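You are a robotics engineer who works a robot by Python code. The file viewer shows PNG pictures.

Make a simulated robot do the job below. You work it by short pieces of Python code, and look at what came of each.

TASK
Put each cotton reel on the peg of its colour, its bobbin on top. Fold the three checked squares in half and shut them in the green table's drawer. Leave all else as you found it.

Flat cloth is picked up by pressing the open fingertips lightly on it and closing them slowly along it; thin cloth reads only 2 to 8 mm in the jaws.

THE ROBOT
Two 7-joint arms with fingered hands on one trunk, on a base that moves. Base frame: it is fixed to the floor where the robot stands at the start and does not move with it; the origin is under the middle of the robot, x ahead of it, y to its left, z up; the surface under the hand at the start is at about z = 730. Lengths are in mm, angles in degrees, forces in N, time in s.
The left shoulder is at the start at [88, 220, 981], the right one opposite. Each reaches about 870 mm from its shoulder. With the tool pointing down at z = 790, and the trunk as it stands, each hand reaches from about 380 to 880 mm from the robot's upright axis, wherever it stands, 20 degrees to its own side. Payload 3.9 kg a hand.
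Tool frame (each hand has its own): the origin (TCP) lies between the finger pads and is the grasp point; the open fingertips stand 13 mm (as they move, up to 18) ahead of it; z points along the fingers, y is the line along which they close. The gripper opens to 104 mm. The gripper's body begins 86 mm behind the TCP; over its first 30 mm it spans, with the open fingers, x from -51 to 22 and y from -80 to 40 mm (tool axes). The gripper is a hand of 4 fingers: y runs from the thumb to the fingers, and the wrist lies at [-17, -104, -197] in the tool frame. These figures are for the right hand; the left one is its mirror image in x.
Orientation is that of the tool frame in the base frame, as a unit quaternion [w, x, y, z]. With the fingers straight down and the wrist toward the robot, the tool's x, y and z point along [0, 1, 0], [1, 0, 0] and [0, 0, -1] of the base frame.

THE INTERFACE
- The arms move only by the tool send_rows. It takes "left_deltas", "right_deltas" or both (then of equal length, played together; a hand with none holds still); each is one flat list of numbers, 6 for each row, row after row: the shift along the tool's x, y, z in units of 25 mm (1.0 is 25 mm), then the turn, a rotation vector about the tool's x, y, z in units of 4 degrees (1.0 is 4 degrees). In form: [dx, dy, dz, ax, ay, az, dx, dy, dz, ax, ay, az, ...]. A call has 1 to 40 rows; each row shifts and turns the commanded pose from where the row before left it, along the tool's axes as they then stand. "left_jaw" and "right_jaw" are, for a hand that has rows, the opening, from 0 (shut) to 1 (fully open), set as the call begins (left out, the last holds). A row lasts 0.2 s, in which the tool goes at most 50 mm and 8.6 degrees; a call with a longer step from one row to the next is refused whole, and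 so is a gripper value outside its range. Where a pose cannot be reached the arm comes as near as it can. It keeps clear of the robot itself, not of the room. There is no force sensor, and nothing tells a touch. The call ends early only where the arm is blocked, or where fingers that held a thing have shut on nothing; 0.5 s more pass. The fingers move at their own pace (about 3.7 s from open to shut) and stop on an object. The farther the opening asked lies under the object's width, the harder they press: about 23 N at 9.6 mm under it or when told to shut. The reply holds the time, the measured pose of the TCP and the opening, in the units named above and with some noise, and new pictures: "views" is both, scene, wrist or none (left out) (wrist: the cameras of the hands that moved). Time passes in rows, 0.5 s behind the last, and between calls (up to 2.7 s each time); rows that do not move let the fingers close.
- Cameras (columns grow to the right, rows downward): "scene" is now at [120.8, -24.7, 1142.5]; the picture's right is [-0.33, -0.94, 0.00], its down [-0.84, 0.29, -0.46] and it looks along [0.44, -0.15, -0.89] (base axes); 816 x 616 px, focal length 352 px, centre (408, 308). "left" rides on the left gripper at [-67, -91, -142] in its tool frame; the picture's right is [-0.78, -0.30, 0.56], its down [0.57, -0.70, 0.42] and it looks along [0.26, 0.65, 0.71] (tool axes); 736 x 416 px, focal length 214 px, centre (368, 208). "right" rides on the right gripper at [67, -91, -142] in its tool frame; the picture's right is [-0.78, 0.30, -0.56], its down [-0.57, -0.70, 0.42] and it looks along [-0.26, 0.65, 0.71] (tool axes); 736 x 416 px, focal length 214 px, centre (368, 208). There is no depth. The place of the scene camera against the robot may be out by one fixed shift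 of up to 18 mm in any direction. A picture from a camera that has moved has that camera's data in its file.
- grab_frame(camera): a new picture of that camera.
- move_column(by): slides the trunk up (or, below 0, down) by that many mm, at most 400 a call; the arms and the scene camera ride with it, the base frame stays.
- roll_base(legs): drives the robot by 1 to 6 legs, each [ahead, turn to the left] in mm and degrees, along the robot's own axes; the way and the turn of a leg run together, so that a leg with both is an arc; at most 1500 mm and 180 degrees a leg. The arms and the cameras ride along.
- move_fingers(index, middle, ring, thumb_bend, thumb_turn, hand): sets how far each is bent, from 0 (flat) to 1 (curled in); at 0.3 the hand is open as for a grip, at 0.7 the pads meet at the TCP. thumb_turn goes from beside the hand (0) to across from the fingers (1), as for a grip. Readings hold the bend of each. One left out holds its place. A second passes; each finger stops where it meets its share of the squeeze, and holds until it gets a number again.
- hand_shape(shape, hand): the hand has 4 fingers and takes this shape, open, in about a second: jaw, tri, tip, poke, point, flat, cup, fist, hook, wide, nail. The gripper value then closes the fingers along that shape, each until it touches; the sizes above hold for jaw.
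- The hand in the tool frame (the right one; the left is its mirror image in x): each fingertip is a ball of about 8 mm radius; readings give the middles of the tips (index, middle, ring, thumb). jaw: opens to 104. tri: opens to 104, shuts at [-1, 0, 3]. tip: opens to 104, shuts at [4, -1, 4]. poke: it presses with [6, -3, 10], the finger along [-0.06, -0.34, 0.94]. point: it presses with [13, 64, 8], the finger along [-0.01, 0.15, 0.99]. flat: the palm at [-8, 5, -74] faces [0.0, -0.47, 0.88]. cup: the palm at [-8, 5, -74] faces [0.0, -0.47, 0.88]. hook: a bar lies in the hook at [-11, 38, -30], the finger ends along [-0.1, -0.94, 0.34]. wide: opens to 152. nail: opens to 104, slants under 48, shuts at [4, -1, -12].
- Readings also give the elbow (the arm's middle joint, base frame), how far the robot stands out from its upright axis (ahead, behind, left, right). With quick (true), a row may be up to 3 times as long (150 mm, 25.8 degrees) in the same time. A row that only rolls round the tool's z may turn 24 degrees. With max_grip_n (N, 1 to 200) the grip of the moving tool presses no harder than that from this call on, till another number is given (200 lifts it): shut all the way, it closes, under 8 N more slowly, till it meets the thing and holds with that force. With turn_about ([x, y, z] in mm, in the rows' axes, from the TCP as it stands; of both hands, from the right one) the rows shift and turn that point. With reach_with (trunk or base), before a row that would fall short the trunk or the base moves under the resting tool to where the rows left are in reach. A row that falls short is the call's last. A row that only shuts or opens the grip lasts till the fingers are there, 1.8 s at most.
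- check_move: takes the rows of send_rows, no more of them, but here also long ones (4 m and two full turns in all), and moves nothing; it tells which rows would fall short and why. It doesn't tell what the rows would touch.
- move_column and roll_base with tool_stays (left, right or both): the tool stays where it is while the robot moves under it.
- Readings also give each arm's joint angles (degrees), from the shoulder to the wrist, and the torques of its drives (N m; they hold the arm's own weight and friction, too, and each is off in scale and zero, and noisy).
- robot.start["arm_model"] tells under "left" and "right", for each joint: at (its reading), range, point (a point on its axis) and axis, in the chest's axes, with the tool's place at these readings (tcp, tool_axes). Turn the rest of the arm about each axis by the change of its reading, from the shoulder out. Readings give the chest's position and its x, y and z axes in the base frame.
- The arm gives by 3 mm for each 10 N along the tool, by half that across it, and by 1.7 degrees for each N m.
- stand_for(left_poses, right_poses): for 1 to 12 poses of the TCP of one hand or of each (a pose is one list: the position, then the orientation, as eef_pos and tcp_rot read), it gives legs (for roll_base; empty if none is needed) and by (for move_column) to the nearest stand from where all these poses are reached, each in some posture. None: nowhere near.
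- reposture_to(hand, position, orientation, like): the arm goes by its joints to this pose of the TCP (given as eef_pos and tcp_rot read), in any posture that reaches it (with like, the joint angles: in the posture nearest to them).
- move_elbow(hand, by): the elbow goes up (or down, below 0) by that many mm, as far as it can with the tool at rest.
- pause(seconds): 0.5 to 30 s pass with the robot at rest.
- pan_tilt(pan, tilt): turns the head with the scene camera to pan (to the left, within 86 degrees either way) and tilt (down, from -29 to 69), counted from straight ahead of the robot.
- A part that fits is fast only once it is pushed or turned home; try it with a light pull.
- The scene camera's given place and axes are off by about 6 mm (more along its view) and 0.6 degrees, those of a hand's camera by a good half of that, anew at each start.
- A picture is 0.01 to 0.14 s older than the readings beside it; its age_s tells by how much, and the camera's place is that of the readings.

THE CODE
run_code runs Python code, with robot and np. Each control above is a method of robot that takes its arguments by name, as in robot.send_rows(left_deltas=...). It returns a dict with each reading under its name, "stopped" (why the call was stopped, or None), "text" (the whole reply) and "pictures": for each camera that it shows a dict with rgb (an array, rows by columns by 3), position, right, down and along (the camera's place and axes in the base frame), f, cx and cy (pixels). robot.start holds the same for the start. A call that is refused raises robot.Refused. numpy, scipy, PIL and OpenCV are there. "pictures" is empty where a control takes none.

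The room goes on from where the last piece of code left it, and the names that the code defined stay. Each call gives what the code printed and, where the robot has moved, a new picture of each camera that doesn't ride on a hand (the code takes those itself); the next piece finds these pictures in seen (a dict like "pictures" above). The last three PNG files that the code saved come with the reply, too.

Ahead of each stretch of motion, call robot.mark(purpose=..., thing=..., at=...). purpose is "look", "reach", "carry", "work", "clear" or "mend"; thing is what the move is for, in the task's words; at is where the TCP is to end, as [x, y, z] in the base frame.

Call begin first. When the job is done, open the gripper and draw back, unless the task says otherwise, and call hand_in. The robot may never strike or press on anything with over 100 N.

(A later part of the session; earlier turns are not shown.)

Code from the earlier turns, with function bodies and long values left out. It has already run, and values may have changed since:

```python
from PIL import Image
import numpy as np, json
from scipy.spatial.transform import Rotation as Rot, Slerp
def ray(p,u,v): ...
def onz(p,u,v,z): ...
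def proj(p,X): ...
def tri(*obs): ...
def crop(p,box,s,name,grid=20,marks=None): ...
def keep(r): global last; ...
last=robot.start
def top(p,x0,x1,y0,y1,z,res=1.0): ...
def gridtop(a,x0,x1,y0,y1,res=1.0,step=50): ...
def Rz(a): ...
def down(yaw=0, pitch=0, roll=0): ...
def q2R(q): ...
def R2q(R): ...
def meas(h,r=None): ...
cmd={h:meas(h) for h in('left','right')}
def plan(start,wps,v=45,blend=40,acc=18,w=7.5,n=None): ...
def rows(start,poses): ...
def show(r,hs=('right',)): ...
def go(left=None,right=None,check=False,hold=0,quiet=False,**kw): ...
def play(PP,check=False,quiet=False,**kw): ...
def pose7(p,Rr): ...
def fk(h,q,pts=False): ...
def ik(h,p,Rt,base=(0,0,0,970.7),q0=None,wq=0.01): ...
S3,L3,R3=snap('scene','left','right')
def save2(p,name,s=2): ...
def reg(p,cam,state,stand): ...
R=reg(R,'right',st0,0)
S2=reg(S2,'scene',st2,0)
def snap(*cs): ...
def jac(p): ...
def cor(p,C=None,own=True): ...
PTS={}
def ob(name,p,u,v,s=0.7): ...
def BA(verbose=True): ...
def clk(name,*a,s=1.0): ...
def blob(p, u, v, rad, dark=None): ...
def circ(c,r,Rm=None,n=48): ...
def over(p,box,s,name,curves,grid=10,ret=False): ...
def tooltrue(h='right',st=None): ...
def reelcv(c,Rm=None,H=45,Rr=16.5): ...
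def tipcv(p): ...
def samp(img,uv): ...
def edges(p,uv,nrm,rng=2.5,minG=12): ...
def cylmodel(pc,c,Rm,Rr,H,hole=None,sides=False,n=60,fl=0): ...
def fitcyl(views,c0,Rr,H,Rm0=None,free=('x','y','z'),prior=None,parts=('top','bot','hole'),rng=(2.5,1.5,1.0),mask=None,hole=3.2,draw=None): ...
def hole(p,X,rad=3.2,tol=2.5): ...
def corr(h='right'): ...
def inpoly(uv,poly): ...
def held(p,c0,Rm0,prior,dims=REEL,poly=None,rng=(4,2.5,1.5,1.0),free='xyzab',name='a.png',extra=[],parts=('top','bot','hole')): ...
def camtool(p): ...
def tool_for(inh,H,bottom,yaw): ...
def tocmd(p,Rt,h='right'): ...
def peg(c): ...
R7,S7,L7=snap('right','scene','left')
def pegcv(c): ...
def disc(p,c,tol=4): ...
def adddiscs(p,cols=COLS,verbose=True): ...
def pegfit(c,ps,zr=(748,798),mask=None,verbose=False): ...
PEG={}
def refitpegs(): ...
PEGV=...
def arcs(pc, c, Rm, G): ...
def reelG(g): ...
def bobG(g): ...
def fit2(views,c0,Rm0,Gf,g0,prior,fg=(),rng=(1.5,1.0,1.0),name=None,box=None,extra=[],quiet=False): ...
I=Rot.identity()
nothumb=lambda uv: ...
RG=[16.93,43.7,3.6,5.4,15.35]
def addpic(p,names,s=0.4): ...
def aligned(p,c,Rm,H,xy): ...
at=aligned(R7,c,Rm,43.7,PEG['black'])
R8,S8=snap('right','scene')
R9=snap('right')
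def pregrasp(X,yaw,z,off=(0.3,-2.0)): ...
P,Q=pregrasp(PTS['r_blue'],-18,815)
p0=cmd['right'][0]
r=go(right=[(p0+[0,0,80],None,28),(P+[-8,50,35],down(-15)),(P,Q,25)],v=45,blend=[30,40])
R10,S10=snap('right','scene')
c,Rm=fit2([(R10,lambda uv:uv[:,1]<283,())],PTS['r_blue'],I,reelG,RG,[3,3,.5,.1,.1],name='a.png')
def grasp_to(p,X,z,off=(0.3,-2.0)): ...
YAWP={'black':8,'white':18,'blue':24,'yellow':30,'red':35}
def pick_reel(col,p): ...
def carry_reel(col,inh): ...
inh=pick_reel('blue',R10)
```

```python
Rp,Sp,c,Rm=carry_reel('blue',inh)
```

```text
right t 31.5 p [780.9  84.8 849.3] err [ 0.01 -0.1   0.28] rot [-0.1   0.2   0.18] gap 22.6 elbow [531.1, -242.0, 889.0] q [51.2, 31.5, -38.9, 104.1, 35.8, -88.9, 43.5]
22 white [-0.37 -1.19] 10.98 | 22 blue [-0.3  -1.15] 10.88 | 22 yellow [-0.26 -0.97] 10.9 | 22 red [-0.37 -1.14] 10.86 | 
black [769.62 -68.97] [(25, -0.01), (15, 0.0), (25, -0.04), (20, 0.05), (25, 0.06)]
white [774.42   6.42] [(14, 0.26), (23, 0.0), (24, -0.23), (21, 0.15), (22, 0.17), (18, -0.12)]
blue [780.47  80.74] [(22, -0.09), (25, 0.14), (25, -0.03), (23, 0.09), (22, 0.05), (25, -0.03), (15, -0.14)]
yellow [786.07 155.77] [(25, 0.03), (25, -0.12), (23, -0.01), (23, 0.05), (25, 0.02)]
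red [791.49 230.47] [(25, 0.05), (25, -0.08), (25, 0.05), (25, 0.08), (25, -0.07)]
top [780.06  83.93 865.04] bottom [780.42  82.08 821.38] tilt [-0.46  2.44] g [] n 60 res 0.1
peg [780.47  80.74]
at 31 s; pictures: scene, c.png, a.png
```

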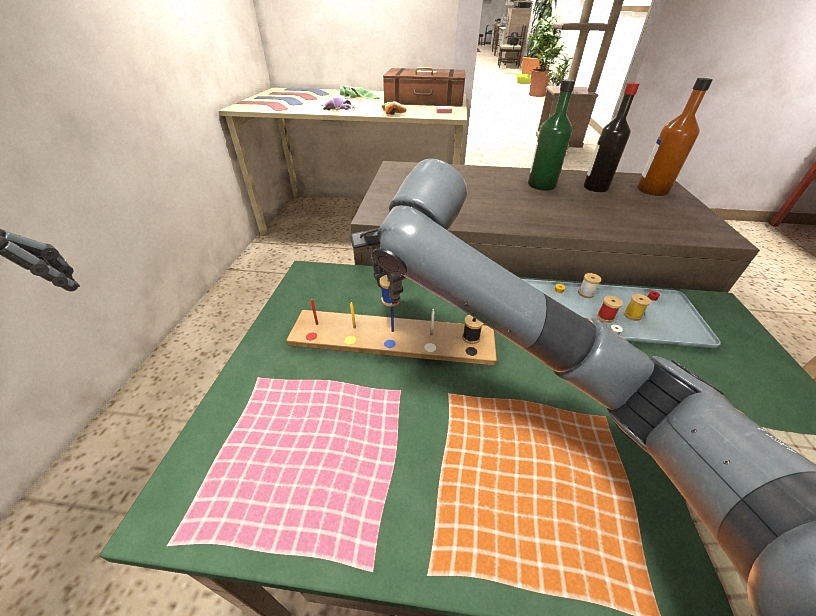

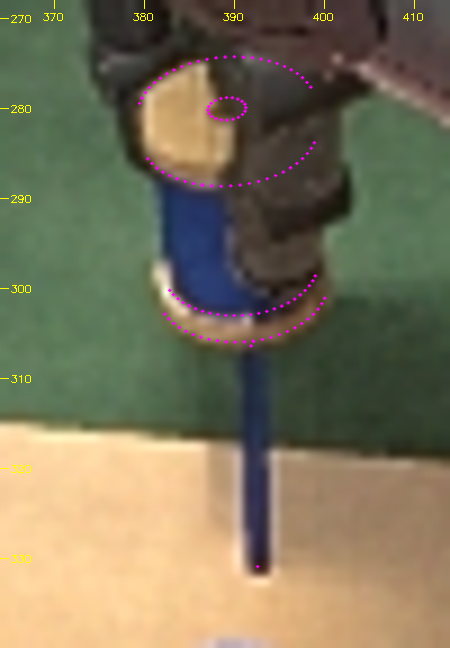

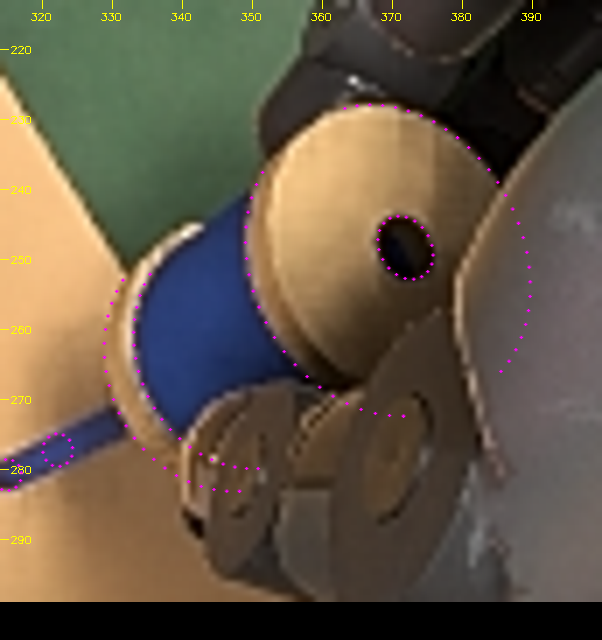

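```python
def thread_reel(col,Rp,c,Rm):
    at=aligned(Rp,c,Rm,RG[1],PEG[col]); tp,tR=camtool(Rp); inh=(tR.inv().apply(c-tp),tR.inv()*Rm)
    robot.mark(purpose="carry",thing=col+" cotton reel",at=list(at(745)[0]))
    go(right=[(*at(811),8),(*at(793),6)],blend=2)
    g=snap('right'); tp,tR=camtool(g); c0=tp+tR.apply(inh[0])
    c2,Rm2=fit2([(g,nothumb,('bot',))],c0,tR*inh[1],reelG,RG,[3,3,2,3,3],name='b.png')
    d=np.abs(g['rgb'][228:280,333:378].astype(float)-Rp['rgb'][228:280,333:378]).mean()
    print('moved in hand',c2-c0,'picture change',round(d,1))
    if np.linalg.norm(c2-c0)>1.8 or d>22: print('CHECK'); return False
    go(right=[(*at(745),14)],quiet=True)
    robot.mark(purpose="clear",thing=col+" cotton reel",at=list(cmd['right'][0]))
    go(right=[cmd['right']],right_jaw=0.54,quiet=True); return True
def reach_reel(col,yaw,others):
    P,Q=pregrasp(PTS['r_'+col],yaw,815); p0=cmd['right'][0]; d=(p0-P)*[1,1,0]; d/=np.linalg.norm(d)
    robot.mark(purpose="reach",thing=col+" cotton reel",at=list(P))
    go(right=[(np.array([p0[0],p0[1],858]),None,28),(P+d*50+[0,0,35],Q),(P,Q,25)],v=45,blend=[30,40])
    g=snap('right'); addpic(g,['r_'+col]+others); BA(False)
    fit2([(g,lambda uv:uv[:,1]<283,())],PTS['r_'+col],I,reelG,RG,[3,3,.5,.1,.1],name='a.png'); return g
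if thread_reel('blue',Rp,c,Rm): g=reach_reel('yellow',-12,['r_red','r_white','b_white','b_yellow'])
```

```text
right t 32.7 p [781.7  82.1 821. ] err [ 0.5  -0.09  0.35] rot [-0.35 -0.05  0.18] gap 21.7 elbow [519.1, -252.0, 873.1] q [47.1, 31.8, -39.1, 104.5, 34.1, -84.4, 43.5]
top [781.56  79.81 836.74] bottom [780.08  81.39 793.1 ] tilt [ 1.94 -2.07] g [] n 61 res 0.11
moved in hand [ 0.53 -0.66 -0.  ] picture change 18.7
right t 39.3 p [ 868.5 -414.   810.1] err [ 1.35 -0.63 -0.  ] rot [-0.12  0.03  0.15] gap 57.3 elbow [428.0, -409.9, 908.2] q [24.2, 61.1, -4.5, 84.5, 45.6, -73.7, 26.5]
r_yellow [0.3  0.13] | r_red [0.31 0.1 ] | r_white [0.31 0.1 ] | b_white [0.23 0.1 ] | b_yellow [ 0.42 -0.06] | 
top [ 866.05 -414.18  776.58] bottom [ 866.05 -414.18  732.88] tilt [0. 0.] g [] n 86 res 0.08
at 39 s; pictures: scene, b.png, a.png
```

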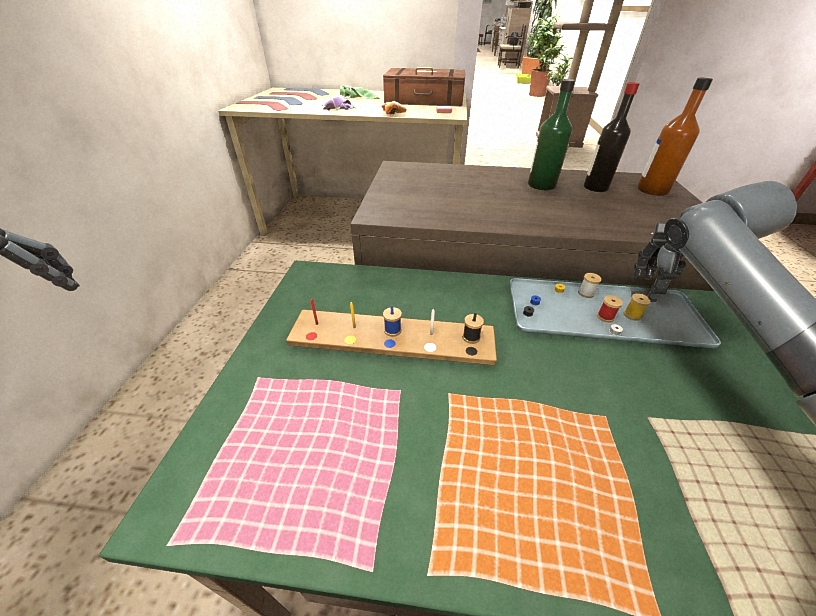

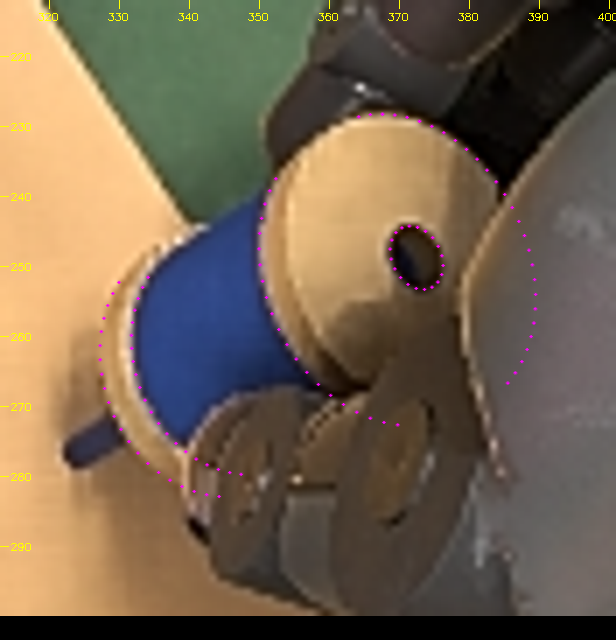

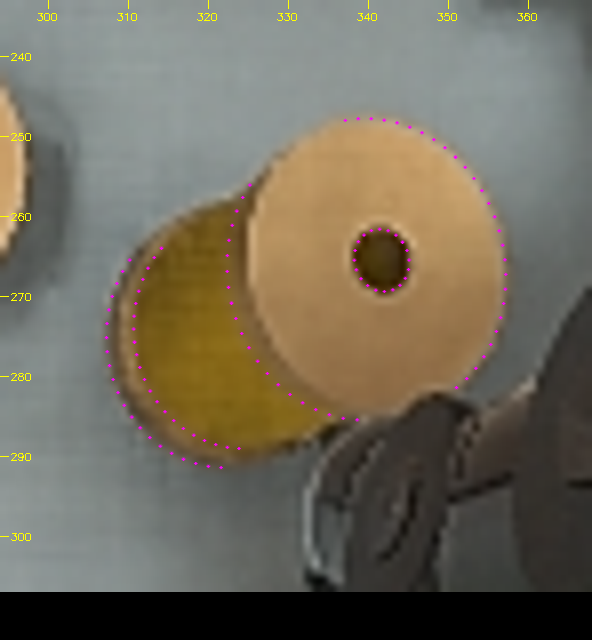

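```python
def resync(h='right'):
    cmd[h]=meas(h)
inh=pick_reel('yellow',g)
Rp,Sp,c,Rm=carry_reel('yellow',inh)
```

```text
right t 42.7 p [ 866.8 -413.4  760.2] err [ 1.07 -0.47 -0.05] rot [-0.2   0.12  0.15] gap 21.7 elbow [419.0, -406.1, 889.2] q [20.8, 58.2, -5.9, 83.3, 42.7, -68.5, 27.0]
[[8.0, 19.4, 4.1], [-11.5, 16.0, 3.7], [-30.2, -7.1, -59.0], [0.0, -24.0, 2.9]]
top [ 865.71 -412.09  776.7 ] bottom [ 865.43 -411.81  733.  ] tilt [ 0.36 -0.36] g [] n 74 res 0.1
in hand [  2.29  -2.76 -11.7 ]
right t 47.0 p [788.1 156.5 848.4] err [ 0.27 -0.18 -0.2 ] rot [ 0.08  0.17 -0.02] gap 21.2 elbow [545.8, -190.2, 909.0] q [59.0, 23.7, -44.1, 92.7, 36.4, -84.2, 41.0]
27 blue [-0.22 -0.94] 10.88 | 27 yellow [-0.18 -0.87] 10.93 | 27 red [-0.16 -0.99] 10.86 | 
black [769.84 -69.4 ] [(25, -0.02), (15, 0.0), (25, -0.05), (20, -0.0), (25, 0.05)]
white [775.22   5.81] [(15, -0.07), (25, 0.31), (25, -0.2), (21, -0.01), (22, -0.06), (20, -0.07)]
blue [780.69  80.24] [(23, -0.11), (25, 0.18), (25, -0.05), (23, 0.09), (21, 0.09), (25, -0.05), (15, -0.07)]
yellow [786.26 155.13] [(25, -0.01), (25, -0.08), (23, 0.02), (23, 0.12), (25, 0.02), (19, -0.1)]
red [791.73 229.85] [(25, 0.04), (25, -0.1), (25, -0.0), (25, 0.09), (25, -0.05)]
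top [786.61 155.66 864.68] bottom [786.29 156.04 820.98] tilt [ 0.42 -0.5 ] g [] n 60 res 0.1
peg [786.26 155.13]
at 47 s; pictures: scene, b.png, c.png, a.png
```

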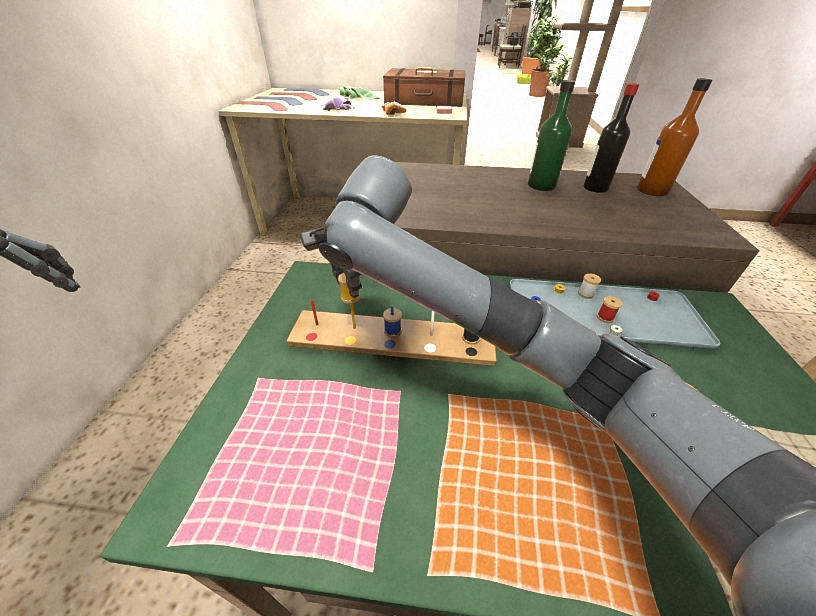

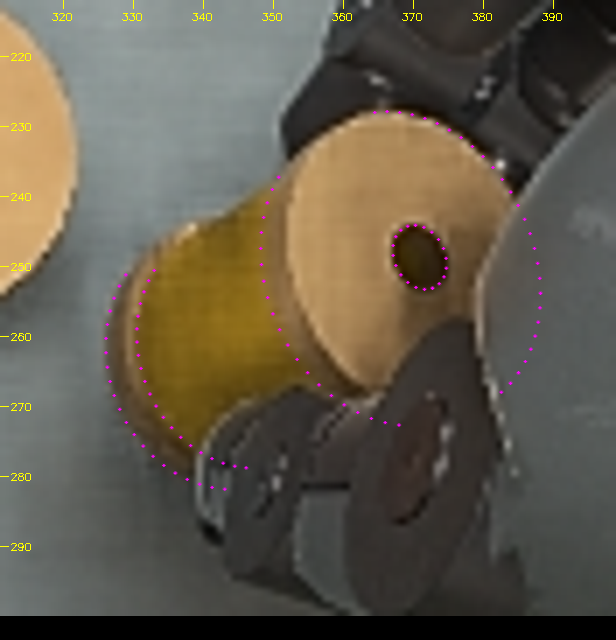

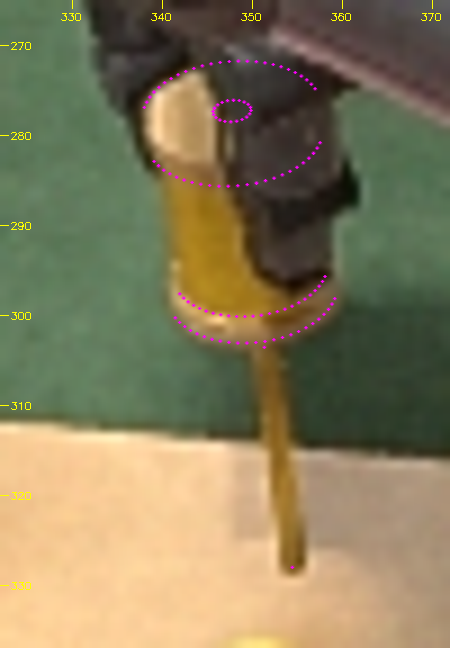

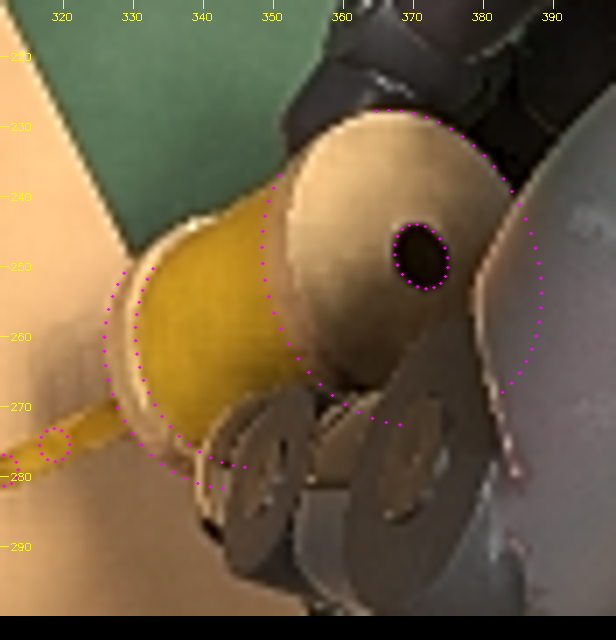

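```python
if thread_reel('yellow',Rp,c,Rm): g=reach_reel('red',-22,['r_white','b_yellow','b_blue','b_black'])
```

```text
right t 48.3 p [788.3 156.  820.6] err [ 0.73 -0.05 -0.05] rot [ 0.14  0.05 -0.02] gap 21.4 elbow [539.8, -193.1, 896.9] q [56.6, 23.5, -46.0, 92.3, 33.9, -81.6, 41.2]
top [786.81 155.   837.13] bottom [786.35 155.71 793.44] tilt [ 0.6  -0.93] g [] n 62 res 0.08
moved in hand [0.   0.03 0.3 ] picture change 13.5
right t 55.0 p [ 859.3 -355.7  810.4] err [ 0.74 -0.4   0.  ] rot [-0.22  0.21  0.18] gap 57.6 elbow [432.1, -400.2, 898.0] q [24.7, 58.5, -9.8, 93.2, 35.9, -81.2, 45.5]
r_red [ 0.19 -0.36] | r_white [ 0.19 -0.3 ] | b_yellow [ 0.28 -0.16] | b_blue [ 0.79 -0.45] | b_black [ 0.58 -0.34] | 
top [ 857.45 -356.21  776.26] bottom [ 857.45 -356.21  732.56] tilt [-0.   -0.01] g [] n 91 res 0.09
at 55 s; pictures: scene, b.png, a.png
```

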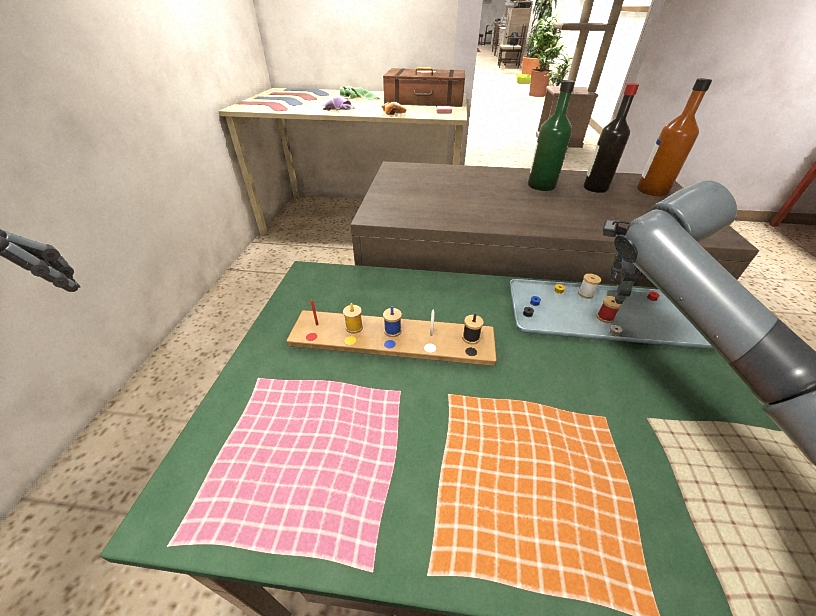

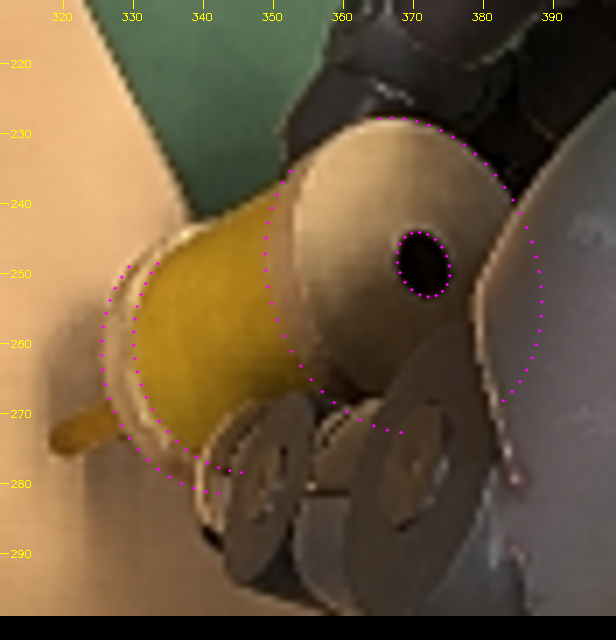

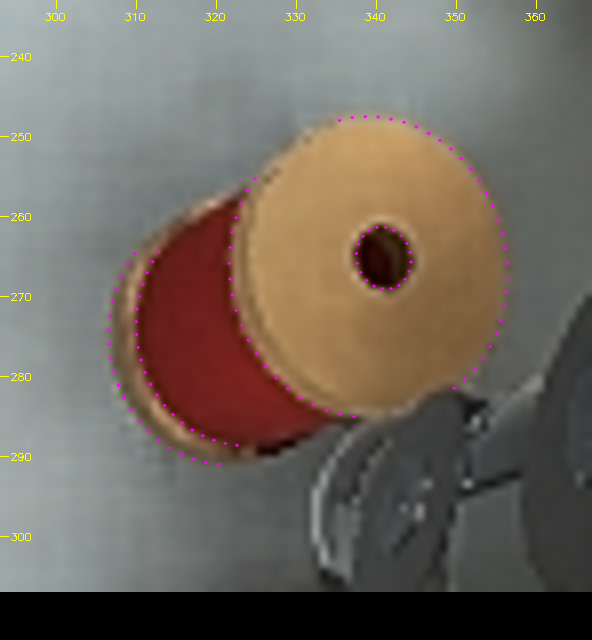

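```python
inh=pick_reel('red',g)
Rp,Sp,c,Rm=carry_reel('red',inh)
```

```text
right t 58.4 p [ 858.6 -356.2  760.9] err [ 0.92 -0.44  0.66] rot [-0.31  0.15  0.28] gap 21.8 elbow [422.1, -399.1, 882.9] q [21.5, 57.0, -12.5, 91.5, 33.3, -75.4, 47.2]
[[7.7, 18.0, 4.1], [-11.3, 16.6, 4.2], [-30.3, -6.9, -59.1], [-1.0, -23.8, 3.8]]
top [ 858.33 -356.41  776.76] bottom [ 857.89 -356.18  733.07] tilt [ 0.58 -0.31] g [] n 78 res 0.1
in hand [  0.33  -1.68 -10.99]
right t 62.6 p [793.4 231.  848.5] err [ 1.3  -0.45 -0.77] rot [0.04 0.17 0.03] gap 21.8 elbow [551.0, -129.8, 933.1] q [67.4, 14.4, -47.7, 77.9, 38.2, -78.4, 37.9]
32 yellow [-0.04 -0.52] 10.9 | 32 red [ 0.02 -0.6 ] 10.94 | 
black [769.87 -69.91] [(25, 0.01), (15, -0.0), (25, -0.05), (20, -0.0), (25, 0.05)]
white [775.32   5.27] [(24, -0.08), (25, 0.3), (25, -0.22), (21, -0.03), (22, -0.08), (22, -0.08)]
blue [780.74  79.71] [(23, -0.12), (25, 0.13), (25, -0.1), (23, 0.04), (21, 0.04), (25, -0.05), (15, -0.06)]
yellow [786.32 154.57] [(25, 0.02), (25, -0.13), (23, 0.03), (22, 0.08), (25, 0.02), (19, -0.1)]
red [791.79 229.21] [(25, 0.06), (25, -0.09), (25, 0.05), (25, 0.09), (25, -0.04), (18, -0.05)]
top [792.25 229.46 863.93] bottom [792.04 229.5  820.23] tilt [ 0.28 -0.06] g [] n 61 res 0.09
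peg [791.79 229.21]
at 63 s; pictures: scene, b.png, c.png, a.png
```

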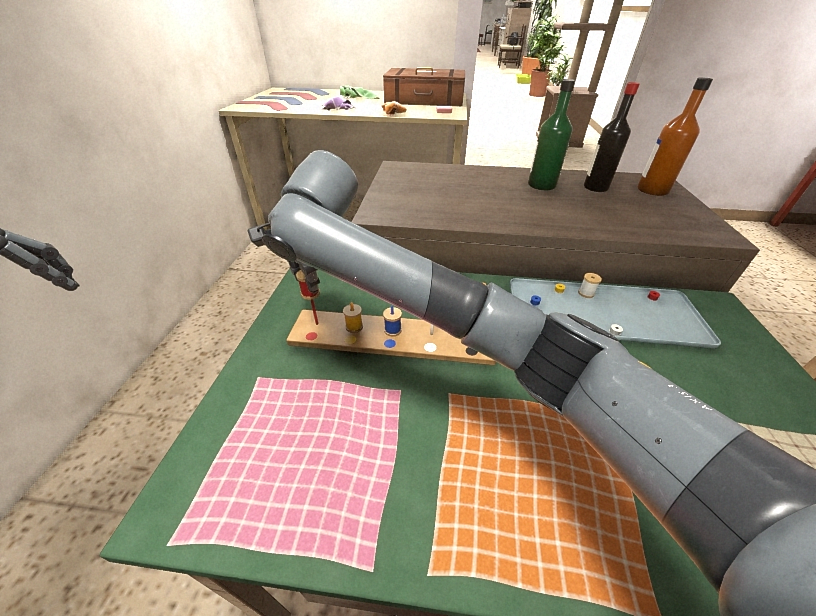

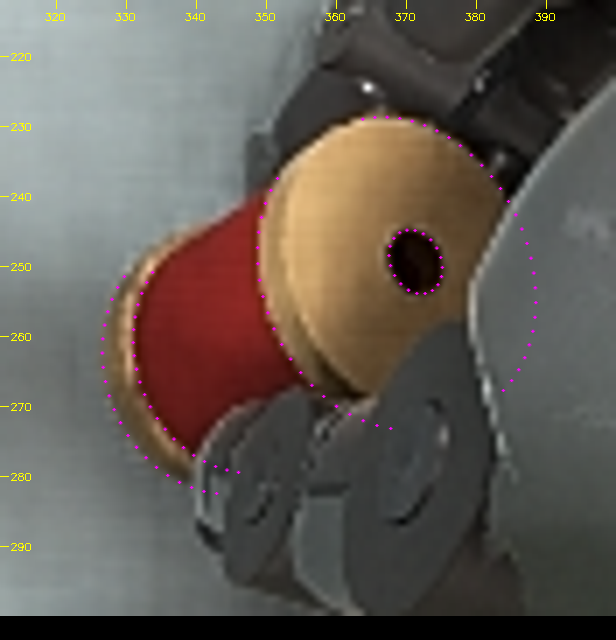

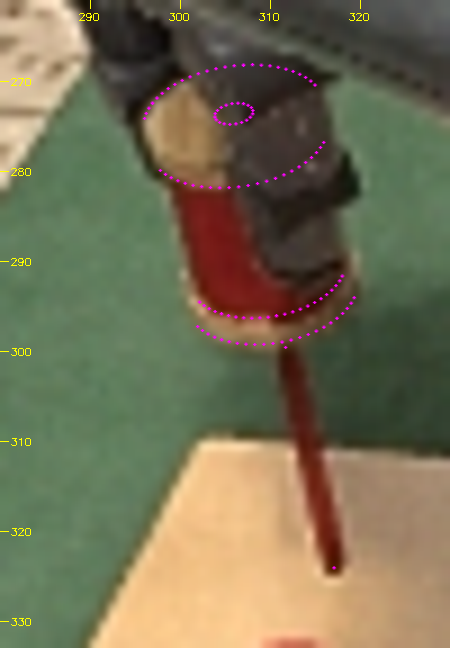

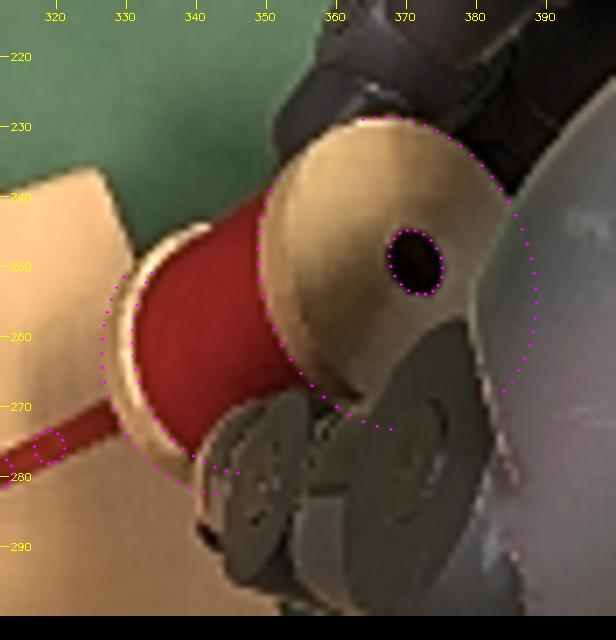

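```python
a=tri((cor(S3),351,228),(cor(R7),304,13.5),(cor(S2),277,184),(cor(L3),343,92)); b=tri((cor(S2),621,179),(cor(S3),757,253),(cor(R),502,155)); print(a,b)
print('sideboard front at y=-340:',np.interp(-340,[b[0][1],a[0][1]],[b[0][0],a[0][0]]))
print('tray far rim',onz(cor(R10),150,97,741),onz(cor(R10),300,172,741),'near rim',onz(cor(R10),180,313,741))
ok=thread_reel('red',Rp,c,Rm)
```

```text
(array([1045.54,  197.21,  825.8 ]), [4.1, 3.1, 5.3, 4.4]) (array([ 980.25, -692.12,  825.86]), [3.5, 3.0, 1.6])
sideboard front at y=-340: 1006.1013900449196
tray far rim [ 971.29 -268.81  741.  ] [ 957.37 -417.89  741.  ] near rim [ 796.02 -365.84  741.  ]
right t 64.0 p [792.8 230.7 821. ] err [ 1.11 -0.49 -1.05] rot [-0.01 -0.02  0.03] gap 21.8 elbow [546.1, -133.9, 918.2] q [64.7, 14.3, -49.3, 78.2, 35.8, -75.8, 38.5]
top [791.48 228.66 836.88] bottom [791.67 228.65 793.18] tilt [-0.26  0.02] g [] n 61 res 0.1
moved in hand [-0.27 -0.33  0.45] picture change 9.9
at 67 s; pictures: scene, b.png
```

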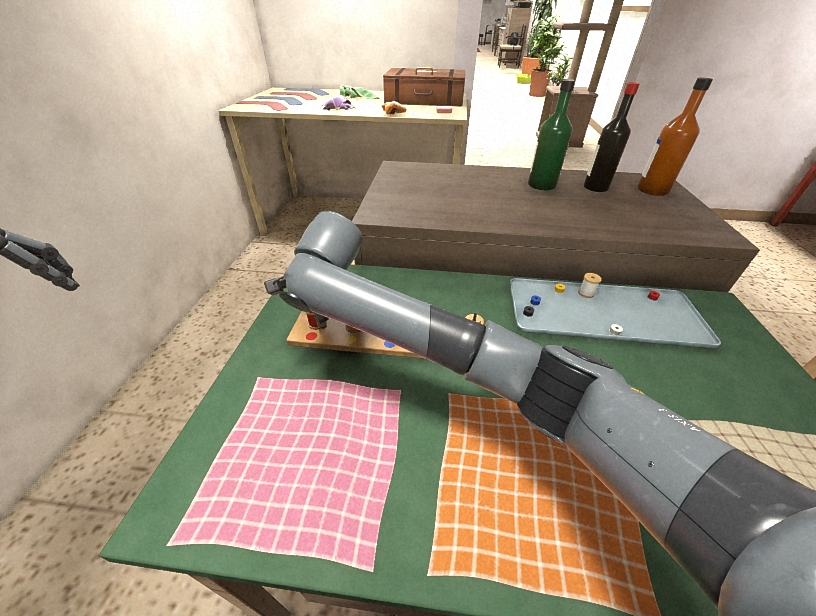

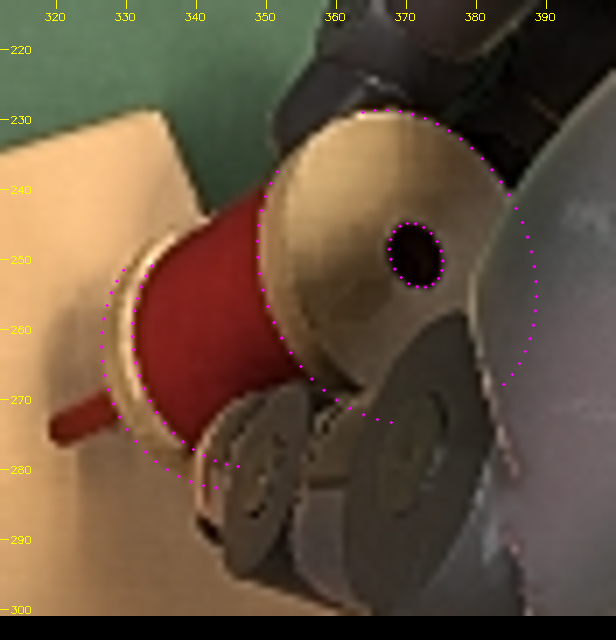

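```python
Lx=snap('left'); tp,tR=tooltrue(); pc=cor(Lx); m=proj(pc,tp+tR.apply([0,0,-50])); print(m)
cv=[tp+tR.apply([[0,y,z] for z in range(-130,21,5)]) for y in(-60,0,40,60,70)]+[tp+tR.apply([[0,y,z] for y in range(-60,75,5)]) for z in (-60,0)]
b=(int(m[0])-80,max(0,int(m[1])-70),int(m[0])+80,int(m[1])+70)
over(pc,b,7,'a.png',cv)
```

```text
[410.24  85.7 ]
at 67 s; pictures: a.png
```

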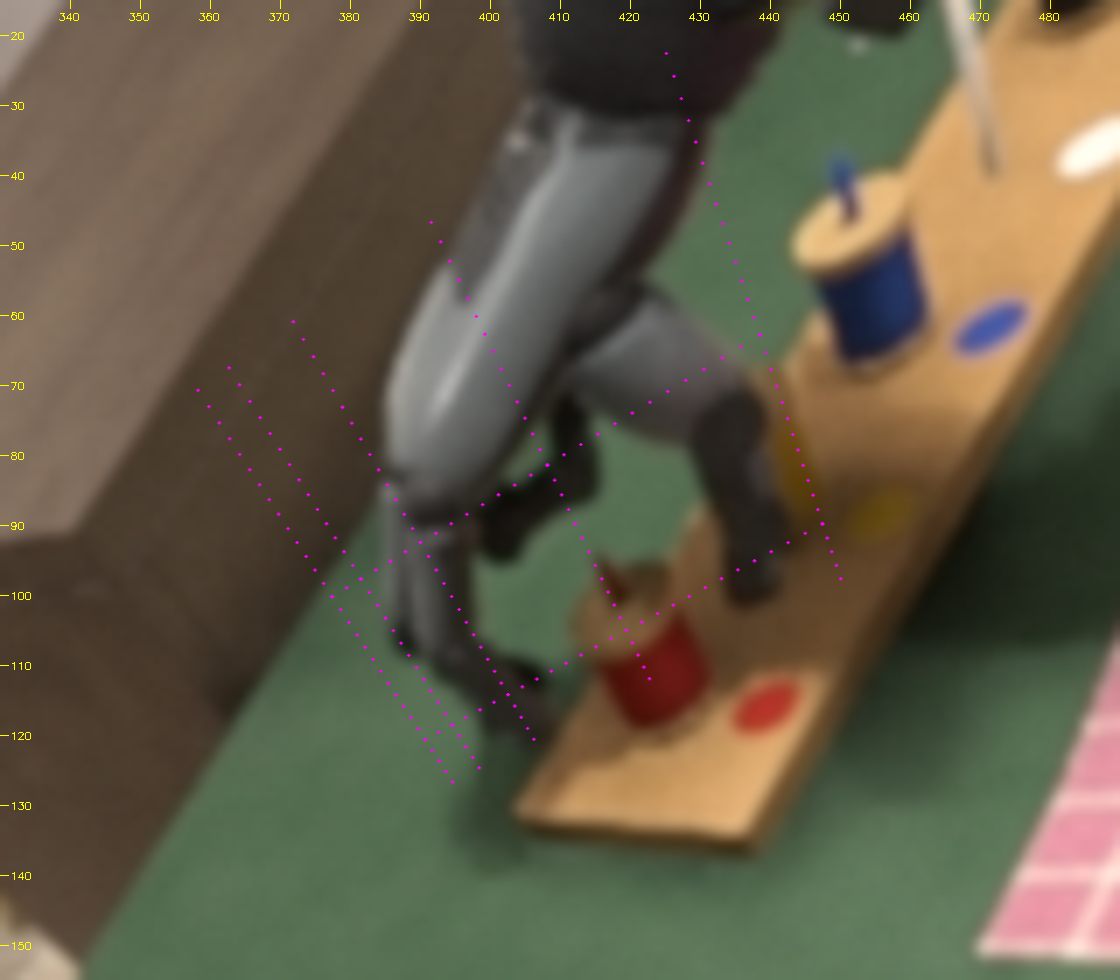

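```python
st=last; ch=np.array(st['chest position']); BASE=(ch[0],ch[1],10.2,ch[2])
for p,y in [([935,-342,765],-45),([935,-342,815],-45),([943,-284,744],-85),([943,-284,744],-75),([928,-485,744],-85),([928,-485,744],-70),([812,-357,744],-80),([812,-357,744],75),([928,-485,800],-85)]:
    q,e,el=ik('right',p,down(y),BASE,q0=[25,58,-10,80,36,-70,55],wq=0.02); print(p,y,q.round(0),round(e,1),el.round(0))
P,Q=pregrasp(PTS['r_white'],-45,815); p0=cmd['right'][0]
go(right=[(np.array([p0[0],p0[1],858]),None,28),(P+[-15,45,35],Q),(P,Q,25),(P-[0,0,50],Q)],v=45,blend=[30,40,0],check=True);
def trayview(ps):
    B_=(770,1010,-570,-150); return np.vstack([gridtop(top(cor(p),*B_,741,0.4),*B_,res=0.4,step=20) for p in ps])
Image.fromarray(trayview([R10,g])).save('a.png')
```

```text
[935, -342, 765] -45 [ 45.  46. -26.  64.  22. -81.  66.] 0.0 [ 507. -323.  905.]
[935, -342, 815] -45 [ 48.  48. -25.  66.  24. -86.  64.] 0.0 [ 514. -327.  923.]
[943, -284, 744] -85 [ 72.  28. -60.  20.  40. -87. 103.] 0.3 [ 567. -187.  969.]
[943, -284, 744] -75 [ 61.  31. -35.  38.  17. -91.  94.] 0.0 [ 553. -226.  931.]
[928, -485, 744] -85 [  74.   47. -106.   21.   85.  -68.   93.] 8.0 [ 557. -274.  989.]
[928, -485, 744] -70 [ 58.  46. -36.  27.  27. -71.  74.] 0.1 [ 540. -295.  953.]
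[812, -357, 744] -80 [  28.   46.  -17.   86.   14. -110.   98.] 0.0 [ 452. -349.  855.]
[812, -357, 744] 75 [ 32.  52.   4.  64.  81. -97. -70.] 0.0 [ 463. -374.  896.]
[928, -485, 800] -85 [  78.   49. -102.   21.   82.  -73.   89.] 4.4 [ 559. -275. 1014.]
21 rows: every row is in reach
right fingertips at the last pose, as now bent (base frame): [[969.0, -363.0, 757.0], [954.0, -377.0, 757.0], [911.0, -360.0, 816.0], [910.0, -318.0, 759.0]]
at 67 s; pictures: scene, a.png
```

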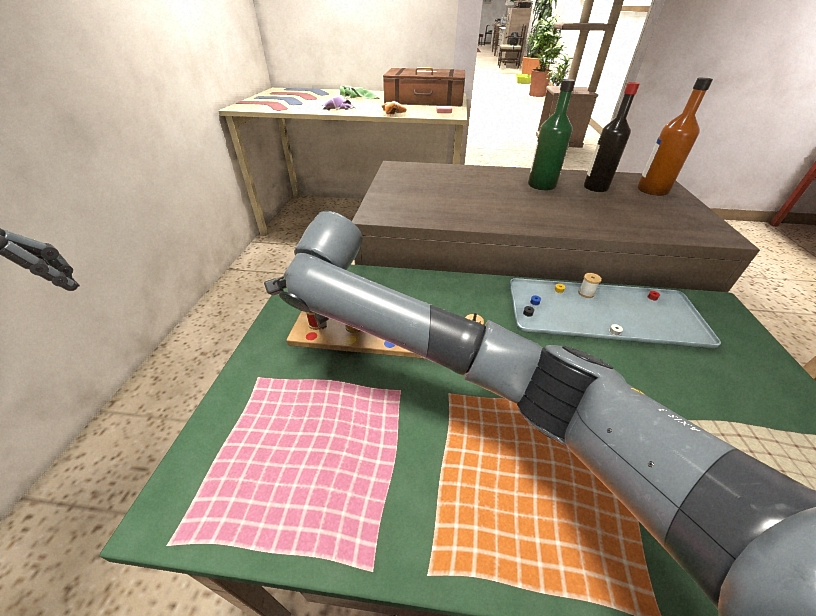

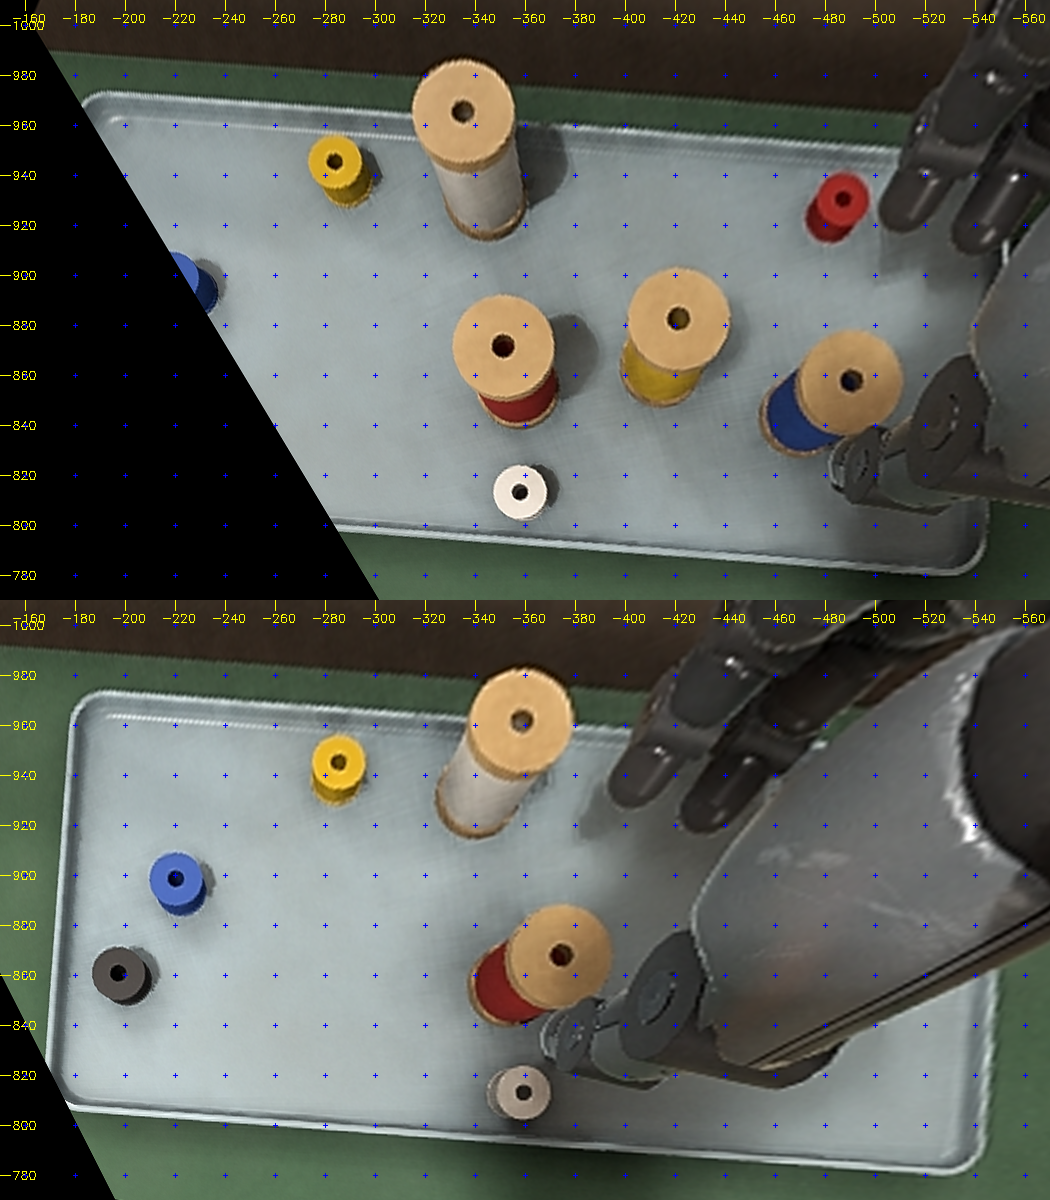

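```python
def reach_reel(col,yaw,others,**kw):
    P,Q=pregrasp(PTS['r_'+col],yaw,815); p0=cmd['right'][0]; d=(p0-P)*[1,1,0]; d/=np.linalg.norm(d)
    robot.mark(purpose="reach",thing=col+" cotton reel",at=list(P))
    go(right=[(np.array([p0[0],p0[1],858]),None,28),(P+d*50+[0,0,35],Q),(P,Q,25)],v=45,blend=[30,40],**kw)
    g=snap('right'); addpic(g,['r_'+col]+others); BA(False)
    fit2([(g,lambda uv:uv[:,1]<283,())],PTS['r_'+col],I,reelG,RG,[3,3,.5,.1,.1],name='a.png'); return g
g=reach_reel('white',-45,['b_yellow','b_blue','b_black'])
save2(g,'b.png')
```

```text
right t 71.0 p [ 936.4 -344.9  810.2] err [ 0.33 -0.79 -0.86] rot [-0.22  0.31  0.02] gap 54.9 elbow [514.9, -329.0, 928.9] q [48.6, 49.6, -27.3, 65.0, 26.2, -84.6, 64.1]
r_white [ 0.41 -0.56] | b_yellow [ 0.79 -0.21] | b_blue [ 0.93 -0.68] | b_black None | 
top [ 935.32 -343.45  776.83] bottom [ 935.32 -343.44  733.13] tilt [-0.   -0.01] g [] n 88 res 0.11
at 71 s; pictures: scene, a.png, b.png
```

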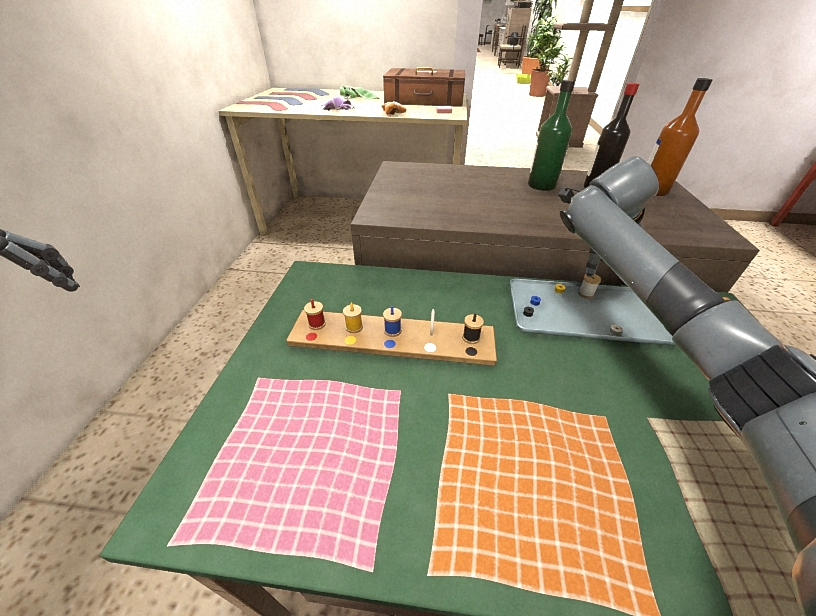

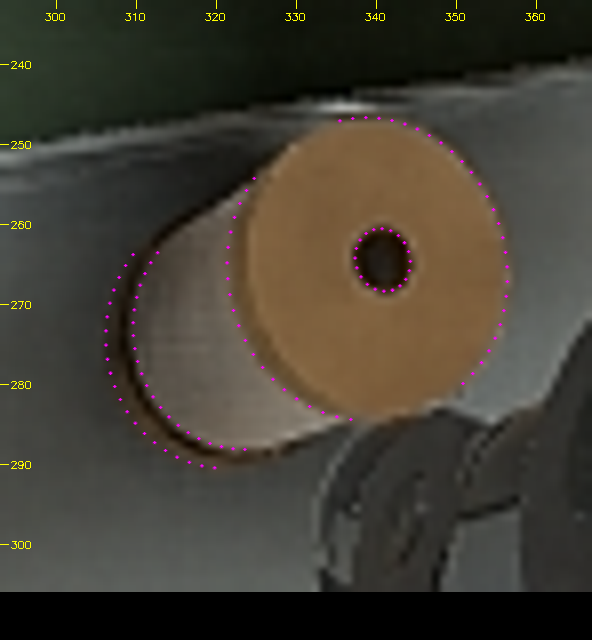

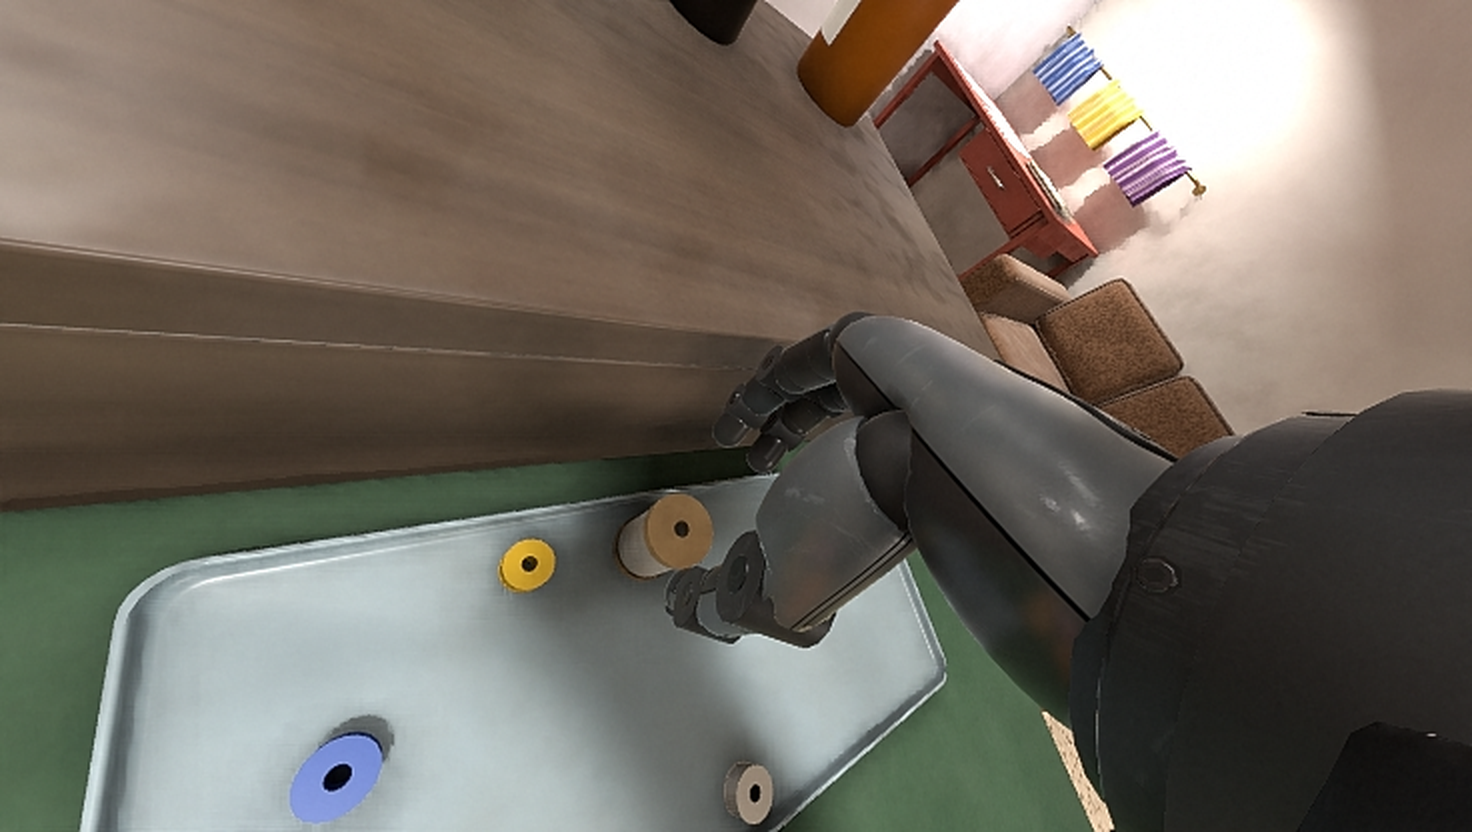

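```python
print('sideboard edge',onz(cor(g),10,120.5,826),onz(cor(g),300,158,826))
gw=g
inh=pick_reel('white',g)
Rp,Sp,c,Rm=carry_reel('white',inh)
```

```text
sideboard edge [1025.17 -188.29  826.  ] [1015.99 -307.83  826.  ]
right t 74.1 p [ 935.9 -344.3  762.1] err [ 0.34 -0.5   0.01] rot [-0.33  0.27  0.13] gap 26.7 elbow [508.1, -326.0, 911.0] q [45.3, 47.5, -28.3, 63.1, 24.2, -79.9, 66.1]
[[7.7, 18.9, 3.4], [-10.9, 17.4, 4.2], [-30.2, -7.2, -59.7], [0.5, -23.8, 3.4]]
top [ 935.17 -344.59  777.03] bottom [ 935.39 -344.21  733.33] tilt [-0.28 -0.5 ] g [] n 71 res 0.1
in hand [ -0.95  -1.25 -11.11]
right t 77.8 p [775.7   7.4 848.2] err [ 0.59 -0.22 -0.3 ] rot [-0.11 -0.27 -0.3 ] gap 25.7 elbow [509.1, -297.0, 884.9] q [44.2, 40.5, -34.5, 113.2, 35.9, -91.7, 46.1]
38 black [ 0.11 -0.04] 10.84 | 38 blue [ 0.01 -0.01] 10.85 | 38 yellow [0.03 0.07] 10.87 | 38 red [ 0.03 -0.04] 10.92 | 
black [769.76 -70.37] [(25, 0.01), (15, 0.0), (25, -0.05), (20, 0.0), (25, 0.05)]
white [775.15   4.7 ] [(23, -0.08), (23, 0.34), (25, -0.13), (21, 0.06), (22, 0.01), (21, 0.02), (18, -0.25)]
blue [780.69  79.25] [(23, -0.12), (25, 0.12), (25, -0.11), (23, 0.04), (21, 0.04), (25, -0.05), (15, -0.07)]
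yellow [786.3  154.11] [(25, 0.02), (25, -0.13), (23, 0.02), (22, 0.07), (25, 0.02), (19, -0.12)]
red [791.8  228.75] [(25, 0.05), (25, -0.04), (25, 0.05), (25, 0.09), (25, -0.04), (18, -0.05)]
top [775.55   4.21 864.15] bottom [774.9    4.85 820.46] tilt [ 0.84 -0.84] g [] n 57 res 0.11
peg [775.15   4.7 ]
at 78 s; pictures: scene, b.png, c.png, a.png
```

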